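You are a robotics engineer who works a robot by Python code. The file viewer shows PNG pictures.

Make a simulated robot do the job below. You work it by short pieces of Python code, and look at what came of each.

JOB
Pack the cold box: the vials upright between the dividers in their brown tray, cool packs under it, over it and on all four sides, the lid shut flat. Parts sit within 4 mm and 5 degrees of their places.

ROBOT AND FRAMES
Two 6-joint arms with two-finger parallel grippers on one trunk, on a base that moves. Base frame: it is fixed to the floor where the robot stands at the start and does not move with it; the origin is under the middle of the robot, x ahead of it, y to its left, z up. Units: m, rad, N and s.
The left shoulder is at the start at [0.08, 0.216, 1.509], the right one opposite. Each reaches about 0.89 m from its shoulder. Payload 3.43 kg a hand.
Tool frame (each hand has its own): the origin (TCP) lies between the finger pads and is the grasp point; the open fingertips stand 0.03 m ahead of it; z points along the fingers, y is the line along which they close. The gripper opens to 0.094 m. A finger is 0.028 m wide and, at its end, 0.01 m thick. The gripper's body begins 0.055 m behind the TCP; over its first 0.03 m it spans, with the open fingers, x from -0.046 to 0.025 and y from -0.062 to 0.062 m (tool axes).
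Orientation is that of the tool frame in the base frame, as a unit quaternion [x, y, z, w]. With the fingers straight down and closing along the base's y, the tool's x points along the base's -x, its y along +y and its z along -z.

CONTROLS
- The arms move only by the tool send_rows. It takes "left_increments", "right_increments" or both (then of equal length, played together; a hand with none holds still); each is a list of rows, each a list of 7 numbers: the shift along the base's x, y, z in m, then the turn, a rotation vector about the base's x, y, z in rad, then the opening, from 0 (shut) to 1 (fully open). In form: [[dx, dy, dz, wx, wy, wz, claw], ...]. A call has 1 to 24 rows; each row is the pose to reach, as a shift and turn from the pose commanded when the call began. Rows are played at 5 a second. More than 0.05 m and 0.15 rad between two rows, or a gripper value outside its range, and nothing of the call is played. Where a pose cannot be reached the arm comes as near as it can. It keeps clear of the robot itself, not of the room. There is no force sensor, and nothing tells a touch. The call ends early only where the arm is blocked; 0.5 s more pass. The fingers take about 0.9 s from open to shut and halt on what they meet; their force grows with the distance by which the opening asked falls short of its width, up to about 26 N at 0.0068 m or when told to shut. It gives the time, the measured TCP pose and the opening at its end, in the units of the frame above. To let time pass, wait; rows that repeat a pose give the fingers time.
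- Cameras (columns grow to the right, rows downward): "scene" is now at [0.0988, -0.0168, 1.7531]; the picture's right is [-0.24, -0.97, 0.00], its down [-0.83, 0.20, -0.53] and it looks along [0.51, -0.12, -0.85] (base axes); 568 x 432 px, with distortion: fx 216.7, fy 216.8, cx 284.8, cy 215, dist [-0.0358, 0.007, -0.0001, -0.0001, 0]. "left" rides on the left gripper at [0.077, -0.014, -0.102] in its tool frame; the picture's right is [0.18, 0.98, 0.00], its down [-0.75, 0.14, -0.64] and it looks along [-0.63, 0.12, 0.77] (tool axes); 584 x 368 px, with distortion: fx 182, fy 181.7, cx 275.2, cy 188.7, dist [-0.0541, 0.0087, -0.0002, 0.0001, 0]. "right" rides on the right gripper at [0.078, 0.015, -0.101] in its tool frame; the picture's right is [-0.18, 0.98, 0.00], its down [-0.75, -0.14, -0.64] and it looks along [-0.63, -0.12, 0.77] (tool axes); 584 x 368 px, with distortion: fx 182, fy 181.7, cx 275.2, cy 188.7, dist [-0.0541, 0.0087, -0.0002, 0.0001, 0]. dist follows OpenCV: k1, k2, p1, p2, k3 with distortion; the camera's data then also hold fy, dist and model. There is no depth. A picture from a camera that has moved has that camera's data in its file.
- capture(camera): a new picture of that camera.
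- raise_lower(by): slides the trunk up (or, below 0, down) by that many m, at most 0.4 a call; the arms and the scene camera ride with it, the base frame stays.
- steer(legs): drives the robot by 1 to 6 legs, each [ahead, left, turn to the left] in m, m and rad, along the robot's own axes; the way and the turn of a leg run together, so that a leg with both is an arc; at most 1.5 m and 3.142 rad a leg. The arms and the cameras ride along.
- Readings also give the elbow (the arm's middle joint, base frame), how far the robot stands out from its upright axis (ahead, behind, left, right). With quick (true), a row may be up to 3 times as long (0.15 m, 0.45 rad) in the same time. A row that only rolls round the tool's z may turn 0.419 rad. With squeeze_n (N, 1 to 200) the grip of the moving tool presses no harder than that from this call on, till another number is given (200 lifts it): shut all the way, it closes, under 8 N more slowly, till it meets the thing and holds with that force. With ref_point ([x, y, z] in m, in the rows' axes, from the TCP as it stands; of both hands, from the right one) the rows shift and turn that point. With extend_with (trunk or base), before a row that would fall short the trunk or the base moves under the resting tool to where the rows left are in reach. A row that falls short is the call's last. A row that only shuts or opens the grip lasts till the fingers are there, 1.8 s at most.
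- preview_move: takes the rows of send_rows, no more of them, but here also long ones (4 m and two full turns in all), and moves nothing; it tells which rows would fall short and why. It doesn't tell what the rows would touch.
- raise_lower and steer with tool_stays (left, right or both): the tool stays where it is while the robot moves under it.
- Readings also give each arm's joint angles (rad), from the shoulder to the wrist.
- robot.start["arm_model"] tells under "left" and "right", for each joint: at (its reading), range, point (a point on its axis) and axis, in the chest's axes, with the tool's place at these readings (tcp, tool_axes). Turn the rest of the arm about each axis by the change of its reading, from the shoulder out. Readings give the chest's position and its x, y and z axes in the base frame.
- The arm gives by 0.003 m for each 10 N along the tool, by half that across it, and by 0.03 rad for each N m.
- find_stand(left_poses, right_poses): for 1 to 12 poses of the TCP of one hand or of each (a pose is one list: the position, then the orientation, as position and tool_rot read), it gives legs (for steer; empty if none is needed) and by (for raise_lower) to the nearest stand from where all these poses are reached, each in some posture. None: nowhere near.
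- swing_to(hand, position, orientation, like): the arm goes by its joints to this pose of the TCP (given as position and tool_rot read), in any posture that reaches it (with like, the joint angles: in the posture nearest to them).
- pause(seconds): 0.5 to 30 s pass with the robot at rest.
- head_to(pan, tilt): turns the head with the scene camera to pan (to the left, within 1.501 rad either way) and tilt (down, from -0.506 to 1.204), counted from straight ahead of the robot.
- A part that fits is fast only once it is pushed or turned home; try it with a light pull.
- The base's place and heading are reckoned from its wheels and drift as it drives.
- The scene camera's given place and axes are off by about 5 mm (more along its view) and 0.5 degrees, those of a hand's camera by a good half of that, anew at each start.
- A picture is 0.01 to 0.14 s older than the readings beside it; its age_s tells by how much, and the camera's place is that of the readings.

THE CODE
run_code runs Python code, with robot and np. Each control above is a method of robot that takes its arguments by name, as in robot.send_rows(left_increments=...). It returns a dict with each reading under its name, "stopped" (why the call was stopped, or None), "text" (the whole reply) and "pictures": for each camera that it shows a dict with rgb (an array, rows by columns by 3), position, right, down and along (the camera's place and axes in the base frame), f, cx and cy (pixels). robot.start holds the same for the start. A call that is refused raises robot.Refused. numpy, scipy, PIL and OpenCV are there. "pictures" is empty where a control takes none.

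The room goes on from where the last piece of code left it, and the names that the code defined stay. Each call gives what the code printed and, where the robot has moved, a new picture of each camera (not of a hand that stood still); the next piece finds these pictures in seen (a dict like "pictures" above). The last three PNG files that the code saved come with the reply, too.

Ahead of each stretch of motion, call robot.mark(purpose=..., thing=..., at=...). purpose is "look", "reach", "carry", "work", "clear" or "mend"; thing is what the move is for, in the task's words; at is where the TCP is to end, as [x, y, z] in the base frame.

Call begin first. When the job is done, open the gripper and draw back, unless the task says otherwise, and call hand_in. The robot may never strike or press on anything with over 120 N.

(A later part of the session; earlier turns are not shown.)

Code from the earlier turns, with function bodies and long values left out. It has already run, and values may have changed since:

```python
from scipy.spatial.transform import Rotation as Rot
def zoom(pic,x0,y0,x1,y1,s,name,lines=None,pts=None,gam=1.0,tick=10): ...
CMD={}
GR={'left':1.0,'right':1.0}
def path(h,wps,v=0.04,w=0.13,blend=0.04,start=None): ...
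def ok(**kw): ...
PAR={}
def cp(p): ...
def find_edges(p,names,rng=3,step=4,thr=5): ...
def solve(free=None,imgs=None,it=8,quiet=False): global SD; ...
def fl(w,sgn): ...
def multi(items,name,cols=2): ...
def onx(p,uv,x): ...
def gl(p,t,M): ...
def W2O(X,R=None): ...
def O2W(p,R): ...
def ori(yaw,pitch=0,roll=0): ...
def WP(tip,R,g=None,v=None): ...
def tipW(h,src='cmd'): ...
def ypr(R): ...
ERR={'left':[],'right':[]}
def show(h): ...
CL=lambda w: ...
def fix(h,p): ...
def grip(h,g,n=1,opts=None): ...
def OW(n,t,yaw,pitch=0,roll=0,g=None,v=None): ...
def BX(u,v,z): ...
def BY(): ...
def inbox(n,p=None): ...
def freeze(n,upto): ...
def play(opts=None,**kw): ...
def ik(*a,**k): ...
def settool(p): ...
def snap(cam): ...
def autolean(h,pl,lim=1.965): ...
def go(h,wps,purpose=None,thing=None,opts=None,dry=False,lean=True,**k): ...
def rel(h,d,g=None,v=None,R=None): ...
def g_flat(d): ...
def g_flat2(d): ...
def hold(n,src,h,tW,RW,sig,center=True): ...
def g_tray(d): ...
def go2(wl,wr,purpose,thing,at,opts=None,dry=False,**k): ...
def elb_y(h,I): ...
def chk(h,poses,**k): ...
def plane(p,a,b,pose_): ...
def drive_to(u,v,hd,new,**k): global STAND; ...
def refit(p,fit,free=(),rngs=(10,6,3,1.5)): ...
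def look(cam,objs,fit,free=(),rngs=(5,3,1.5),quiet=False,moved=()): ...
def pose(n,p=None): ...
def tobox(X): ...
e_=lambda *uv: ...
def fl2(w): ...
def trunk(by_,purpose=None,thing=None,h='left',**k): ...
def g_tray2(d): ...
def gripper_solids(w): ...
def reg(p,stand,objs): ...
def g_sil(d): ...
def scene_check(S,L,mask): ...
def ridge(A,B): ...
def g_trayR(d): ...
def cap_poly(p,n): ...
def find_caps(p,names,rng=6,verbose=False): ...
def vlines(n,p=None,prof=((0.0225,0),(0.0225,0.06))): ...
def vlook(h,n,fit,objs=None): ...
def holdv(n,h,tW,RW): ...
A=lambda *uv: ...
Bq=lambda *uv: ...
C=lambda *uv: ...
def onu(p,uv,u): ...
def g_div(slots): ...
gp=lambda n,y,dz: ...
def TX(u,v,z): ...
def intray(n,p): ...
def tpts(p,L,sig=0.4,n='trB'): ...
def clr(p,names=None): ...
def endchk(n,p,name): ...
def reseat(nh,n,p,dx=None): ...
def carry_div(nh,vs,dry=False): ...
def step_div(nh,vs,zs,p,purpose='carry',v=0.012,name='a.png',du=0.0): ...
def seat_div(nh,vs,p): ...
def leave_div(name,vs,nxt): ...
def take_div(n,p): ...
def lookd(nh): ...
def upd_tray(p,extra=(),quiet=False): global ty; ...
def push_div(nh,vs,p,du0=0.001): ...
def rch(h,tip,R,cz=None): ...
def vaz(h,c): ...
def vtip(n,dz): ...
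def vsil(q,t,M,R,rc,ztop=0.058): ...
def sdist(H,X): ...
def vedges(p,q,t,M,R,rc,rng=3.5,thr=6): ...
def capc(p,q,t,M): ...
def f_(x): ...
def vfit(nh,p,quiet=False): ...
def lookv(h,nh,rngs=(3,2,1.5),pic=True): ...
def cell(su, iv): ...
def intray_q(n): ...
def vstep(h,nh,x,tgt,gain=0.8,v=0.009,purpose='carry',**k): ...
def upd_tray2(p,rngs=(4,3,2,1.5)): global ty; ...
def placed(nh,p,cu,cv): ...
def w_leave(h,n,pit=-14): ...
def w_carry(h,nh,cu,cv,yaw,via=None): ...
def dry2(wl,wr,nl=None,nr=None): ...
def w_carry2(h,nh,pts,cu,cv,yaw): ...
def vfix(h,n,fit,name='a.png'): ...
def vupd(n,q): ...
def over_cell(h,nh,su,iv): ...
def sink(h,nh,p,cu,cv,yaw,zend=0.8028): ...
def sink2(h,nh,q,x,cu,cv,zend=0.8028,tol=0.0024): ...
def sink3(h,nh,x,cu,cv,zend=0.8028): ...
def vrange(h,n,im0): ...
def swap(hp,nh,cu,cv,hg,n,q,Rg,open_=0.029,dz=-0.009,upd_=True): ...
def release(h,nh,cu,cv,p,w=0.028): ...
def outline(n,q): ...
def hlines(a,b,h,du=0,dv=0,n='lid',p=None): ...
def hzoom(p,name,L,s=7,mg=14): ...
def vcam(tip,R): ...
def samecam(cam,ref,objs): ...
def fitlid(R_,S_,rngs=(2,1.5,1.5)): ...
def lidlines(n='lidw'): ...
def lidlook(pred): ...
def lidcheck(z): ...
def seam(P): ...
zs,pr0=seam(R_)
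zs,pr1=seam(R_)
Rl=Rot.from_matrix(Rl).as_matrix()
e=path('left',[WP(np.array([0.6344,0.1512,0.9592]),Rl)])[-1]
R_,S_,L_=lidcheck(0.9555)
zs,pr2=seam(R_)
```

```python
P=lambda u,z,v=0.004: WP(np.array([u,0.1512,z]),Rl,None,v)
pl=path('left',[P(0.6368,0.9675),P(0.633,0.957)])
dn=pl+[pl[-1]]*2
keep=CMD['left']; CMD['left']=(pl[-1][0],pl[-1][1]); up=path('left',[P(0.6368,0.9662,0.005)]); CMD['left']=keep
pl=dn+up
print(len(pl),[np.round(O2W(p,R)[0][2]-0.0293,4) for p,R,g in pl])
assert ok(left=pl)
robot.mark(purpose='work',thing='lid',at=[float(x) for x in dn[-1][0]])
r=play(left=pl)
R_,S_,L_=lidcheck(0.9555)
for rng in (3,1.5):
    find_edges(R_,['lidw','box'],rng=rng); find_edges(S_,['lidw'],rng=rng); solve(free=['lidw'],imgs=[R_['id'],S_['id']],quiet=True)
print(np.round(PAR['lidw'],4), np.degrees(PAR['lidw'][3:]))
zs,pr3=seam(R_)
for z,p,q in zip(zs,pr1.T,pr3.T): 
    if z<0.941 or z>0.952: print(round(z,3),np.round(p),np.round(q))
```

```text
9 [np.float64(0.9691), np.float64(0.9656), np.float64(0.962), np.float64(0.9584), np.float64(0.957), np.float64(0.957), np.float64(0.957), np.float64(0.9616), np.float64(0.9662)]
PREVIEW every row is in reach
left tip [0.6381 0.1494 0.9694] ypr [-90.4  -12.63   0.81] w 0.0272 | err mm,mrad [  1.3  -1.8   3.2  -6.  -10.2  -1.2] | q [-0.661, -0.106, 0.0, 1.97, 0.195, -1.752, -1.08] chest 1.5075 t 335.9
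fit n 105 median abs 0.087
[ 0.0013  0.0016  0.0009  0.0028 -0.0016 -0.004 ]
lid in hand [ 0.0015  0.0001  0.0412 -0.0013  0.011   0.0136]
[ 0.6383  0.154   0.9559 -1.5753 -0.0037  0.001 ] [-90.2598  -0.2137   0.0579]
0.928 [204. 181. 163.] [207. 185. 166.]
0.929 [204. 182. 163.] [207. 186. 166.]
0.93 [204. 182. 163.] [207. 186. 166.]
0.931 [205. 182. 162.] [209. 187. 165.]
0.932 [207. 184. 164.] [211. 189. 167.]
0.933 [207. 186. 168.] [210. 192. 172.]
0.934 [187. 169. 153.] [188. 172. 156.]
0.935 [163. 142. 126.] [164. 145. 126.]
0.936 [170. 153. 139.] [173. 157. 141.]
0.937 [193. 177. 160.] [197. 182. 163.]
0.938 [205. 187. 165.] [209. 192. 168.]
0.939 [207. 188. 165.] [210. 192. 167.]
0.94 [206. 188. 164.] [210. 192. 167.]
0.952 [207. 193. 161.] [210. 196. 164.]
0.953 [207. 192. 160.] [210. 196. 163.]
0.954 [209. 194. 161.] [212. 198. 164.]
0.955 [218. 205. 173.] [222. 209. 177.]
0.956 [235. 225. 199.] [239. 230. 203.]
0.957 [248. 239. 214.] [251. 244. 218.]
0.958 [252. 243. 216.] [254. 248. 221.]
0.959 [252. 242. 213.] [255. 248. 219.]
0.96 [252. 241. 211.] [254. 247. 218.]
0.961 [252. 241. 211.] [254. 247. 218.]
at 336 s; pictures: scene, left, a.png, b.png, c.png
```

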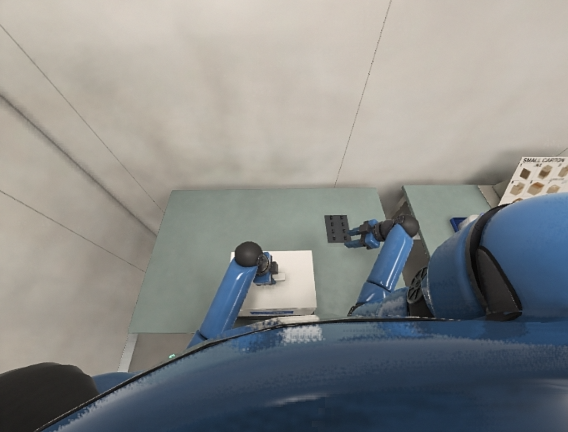

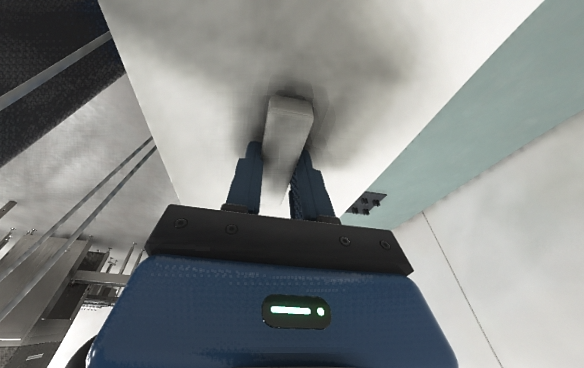

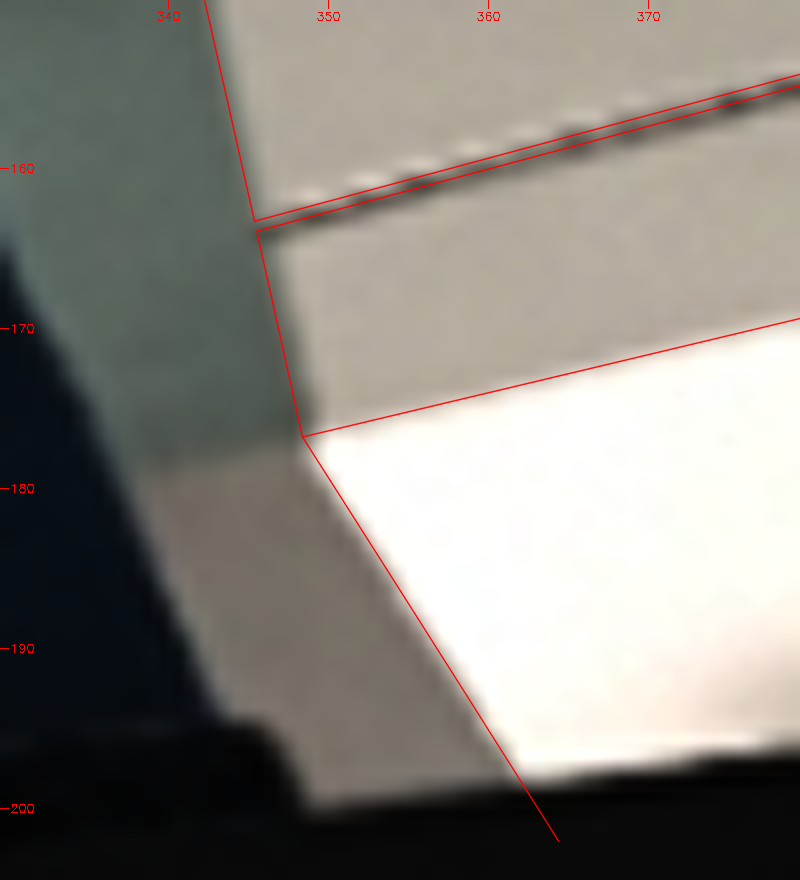

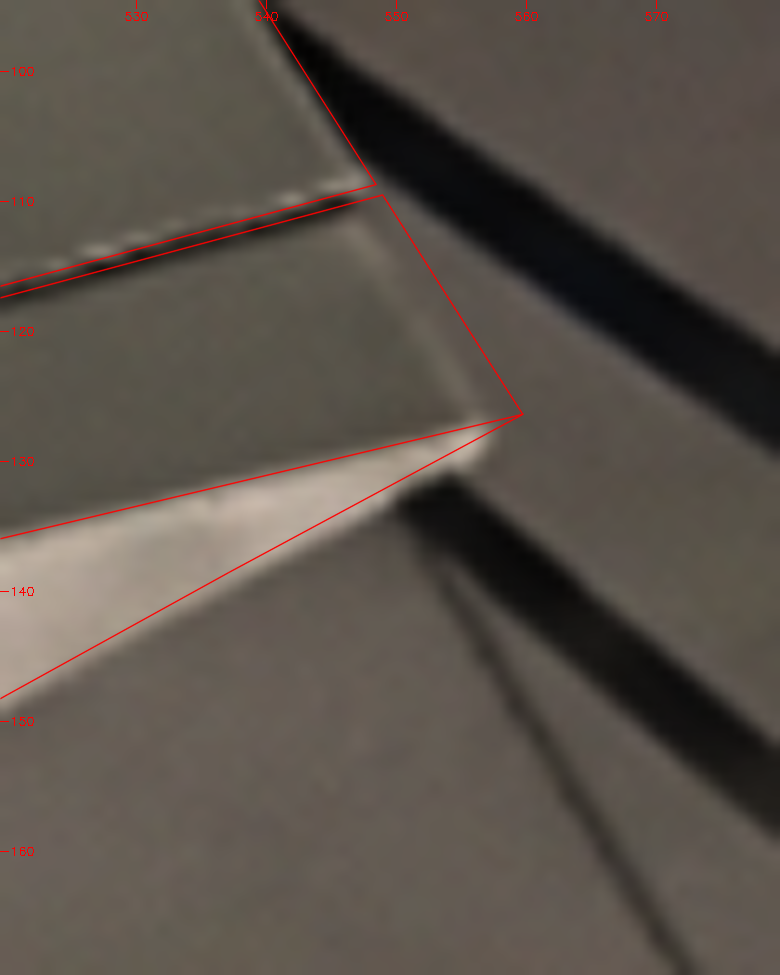

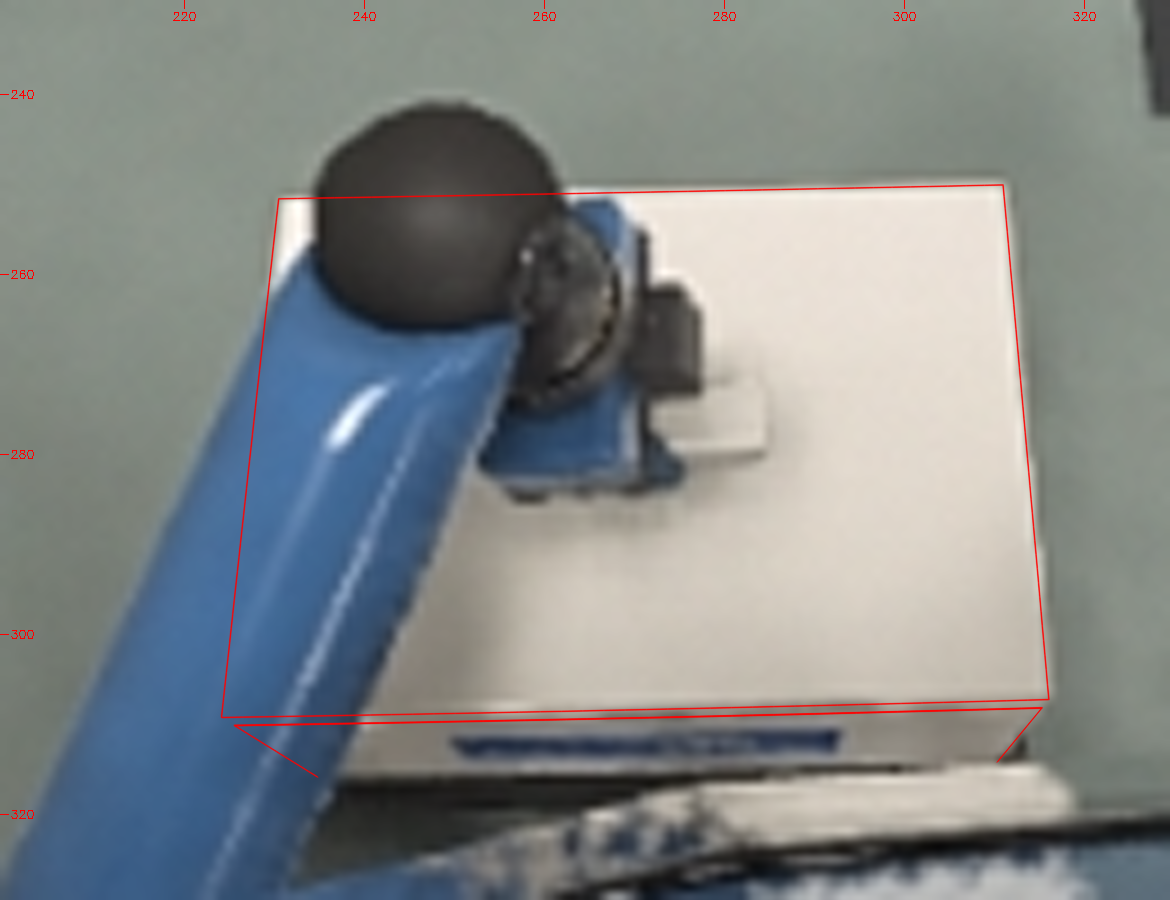

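```python
wps=[rel('left',(0,0.008,0.045),g=CL(0.055),v=0.015),WP(np.array([0.66,0.28,1.03]),ori(-85,-18,0),CL(0.07),0.035),WP(np.array([0.70,0.46,1.02]),ori(-75,-28,0),CL(0.07),0.035)]
pl=go('left',wps,dry=True)
print([np.round(O2W(p,R)[0],3) for p,R,g in pl])
robot.mark(purpose='clear',thing='lid',at=[float(x) for x in pl[-1][0]])
grip('left',CL(0.055))
r=go('left',wps)
```

```text
lean deg [0.  0.  0.  0.  0.  0.  1.1 2.5 3.4 4.4 5.3 6.  6.6 6.6]
chk left n 14 reach 0.217 bend 1.965 roll -1.78 -1.08 elbow z 1.143 elbow y 0.213
PREVIEW every row is in reach
[array([0.637, 0.159, 1.004]), array([0.637, 0.161, 1.017]), array([0.637, 0.164, 1.031]), array([0.639, 0.177, 1.041]), array([0.644, 0.207, 1.047]), array([0.65 , 0.239, 1.051]), array([0.656, 0.27 , 1.056]), array([0.662, 0.302, 1.057]), array([0.668, 0.334, 1.056]), array([0.675, 0.366, 1.054]), array([0.681, 0.397, 1.051]), array([0.687, 0.429, 1.049]), array([0.694, 0.461, 1.047]), array([0.696, 0.474, 1.046])]
left tip [0.6378 0.1482 0.9686] ypr [-90.32 -12.27   0.33] w 0.0549 | err mm,mrad [ 1.  -3.   2.4  0.2 -2.1 -1.6] | q [-0.665, -0.105, 0.0, 1.965, 0.194, -1.756, -1.077] chest 1.5077 t 336.9
lean deg [0.  0.  0.  0.  0.  0.  1.1 2.5 3.4 4.4 5.3 6.  6.6 6.6]
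chk left n 14 reach 0.217 bend 1.965 roll -1.78 -1.08 elbow z 1.143 elbow y 0.213
PREVIEW every row is in reach
left tip [0.705  0.458  1.0199] ypr [-78.33 -27.16   7.7 ] w 0.0702 | err mm,mrad [ 2.1 -3.1 -0.  -1.7 -5.   4. ] | q [0.422, 0.066, 0.0, 1.869, 0.527, -1.957, -1.772] chest 1.5077 t 340.2
at 340 s; pictures: scene, left
```

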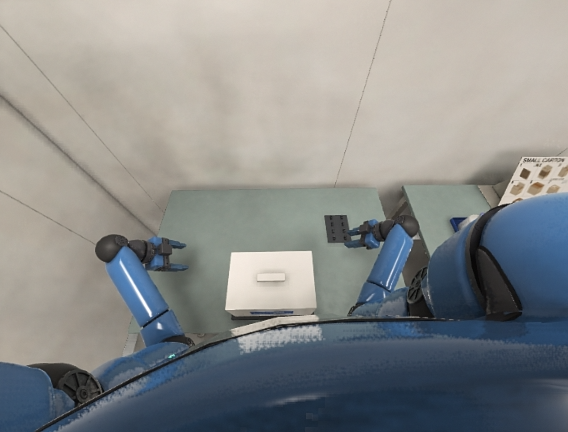

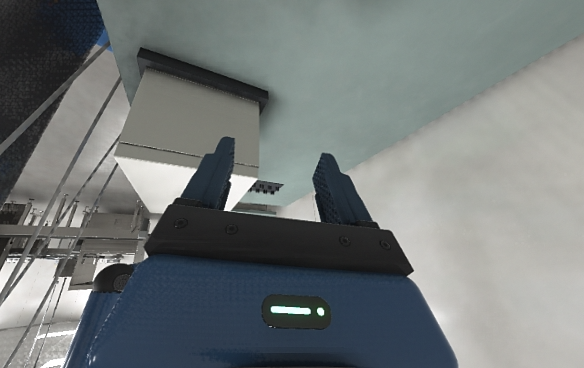

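```python
Lf=snap('left'); Rf=snap('right'); Sf=snap('scene')
zoom(Lf,100,30,290,220,6,'a.png',gam=1.3)
zoom(Rf,310,20,584,220,4,'b.png',gam=1.6)
zoom(Sf,210,200,400,335,6,'c.png')
R_,S_=lidlook((0,0,0.9558))
for rng in (3,1.5):
    find_edges(R_,['lidw','box'],rng=rng); find_edges(S_,['lidw'],rng=rng); solve(free=['lidw'],imgs=[R_['id'],S_['id']],quiet=True)
print(np.round(PAR['lidw'],4), np.degrees(PAR['lidw'][3:]))
zs,pr4=seam(R_)
for z,p,q in zip(zs,pr3.T,pr4.T): 
    if 0.931<z<0.939 or 0.953<z<0.959: print(round(z,3),np.round(p),np.round(q))
```

```text
fit n 107 median abs 0.112
[ 0.0014  0.0009  0.0004  0.0042 -0.0008 -0.0025]
[ 0.637   0.1537  0.9561 -1.5788 -0.0041  0.0004] [-90.4601  -0.235    0.0251]
0.932 [211. 189. 167.] [198. 177. 157.]
0.933 [210. 192. 172.] [198. 180. 162.]
0.934 [188. 172. 156.] [181. 168. 150.]
0.935 [164. 145. 126.] [156. 138. 117.]
0.936 [173. 157. 141.] [159. 143. 126.]
0.937 [197. 182. 163.] [182. 167. 150.]
0.938 [209. 192. 168.] [195. 179. 158.]
0.953 [210. 196. 163.] [198. 184. 153.]
0.954 [212. 198. 164.] [199. 185. 153.]
0.955 [222. 209. 177.] [207. 194. 162.]
0.956 [239. 230. 203.] [223. 214. 186.]
0.957 [251. 244. 218.] [238. 229. 203.]
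0.958 [254. 248. 221.] [244. 235. 208.]
at 340 s; pictures: a.png, b.png, c.png
```

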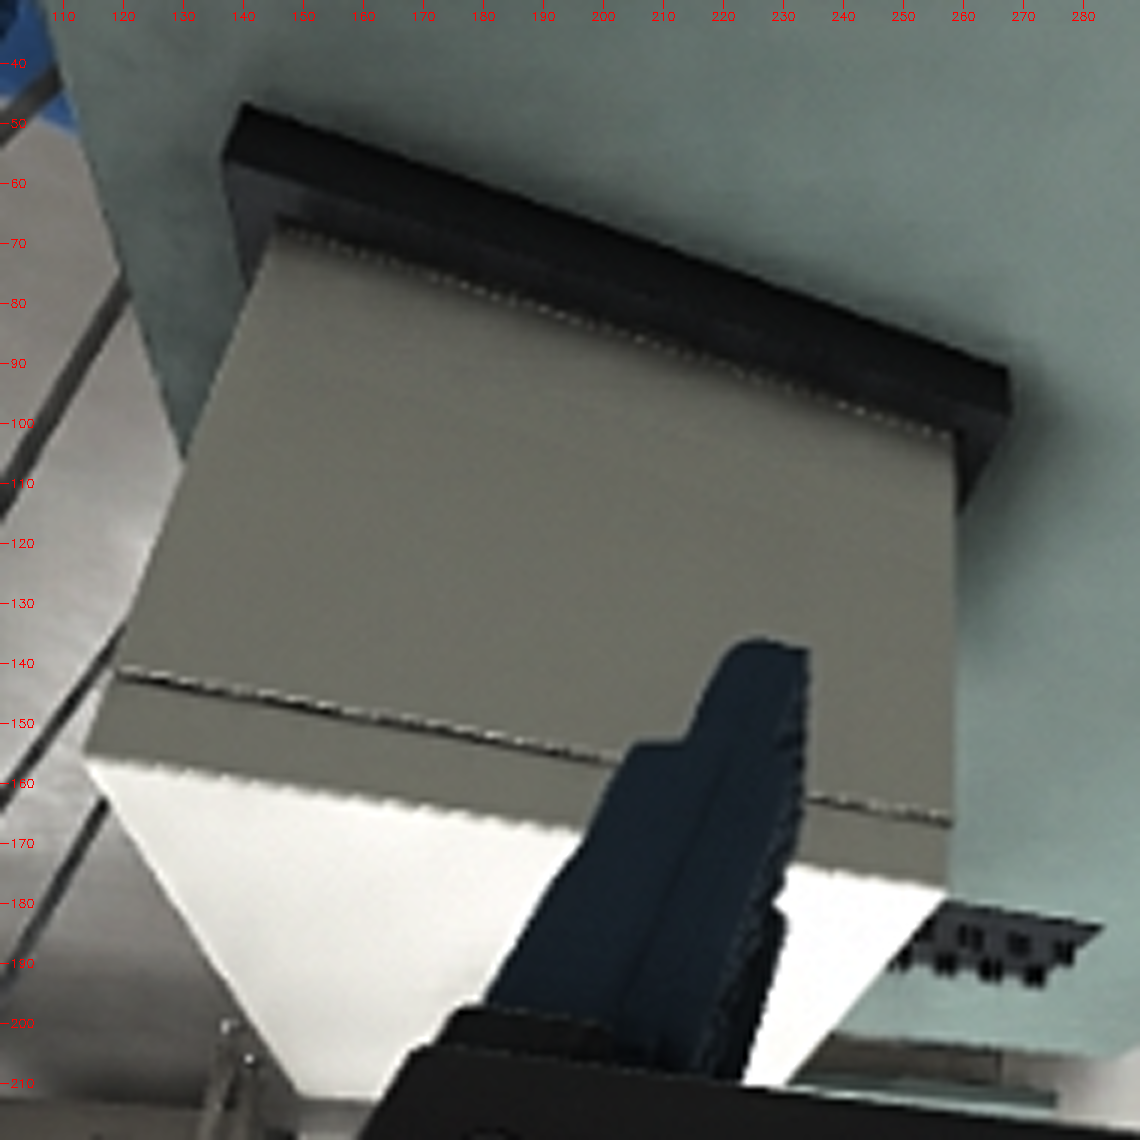

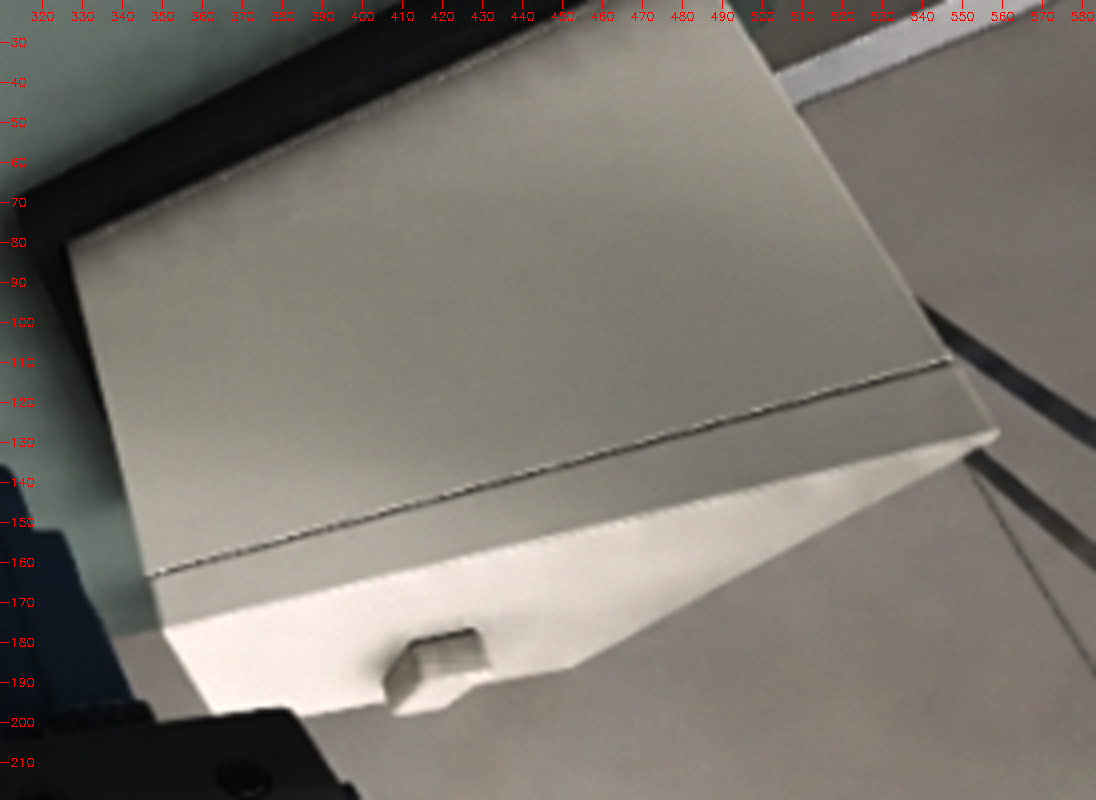

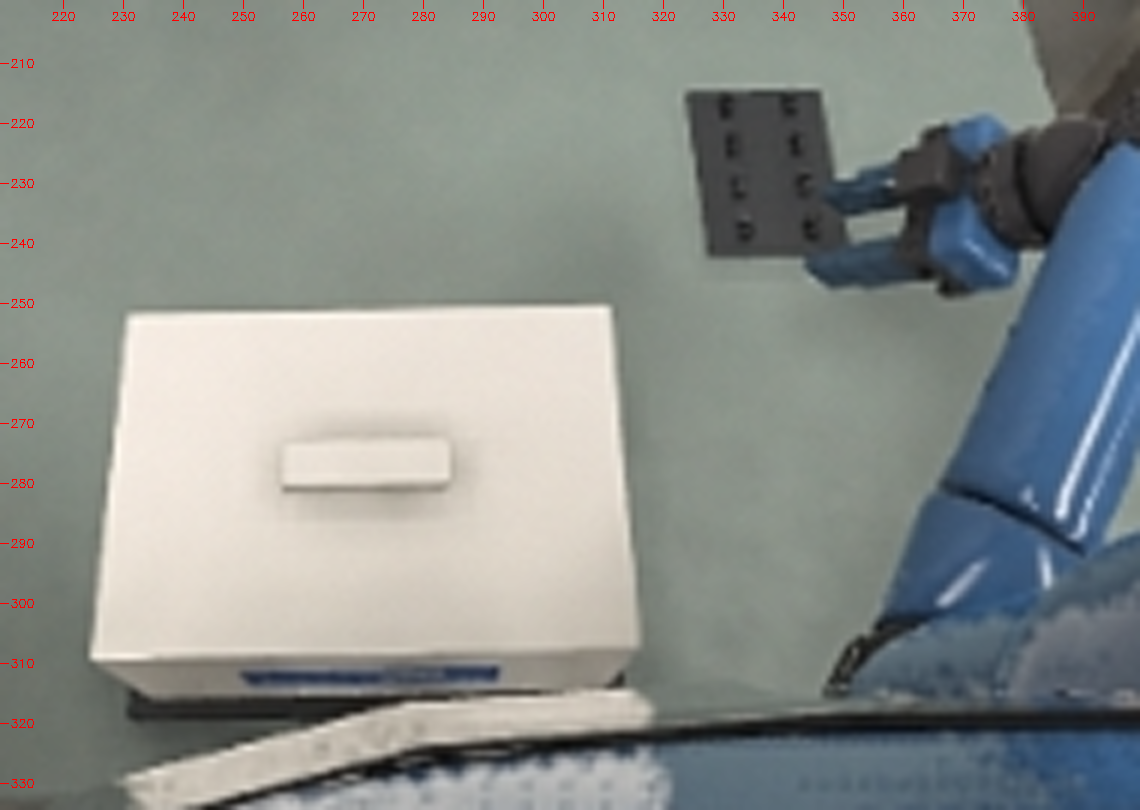

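Request:
hand_in()

```text
Handed in.
```

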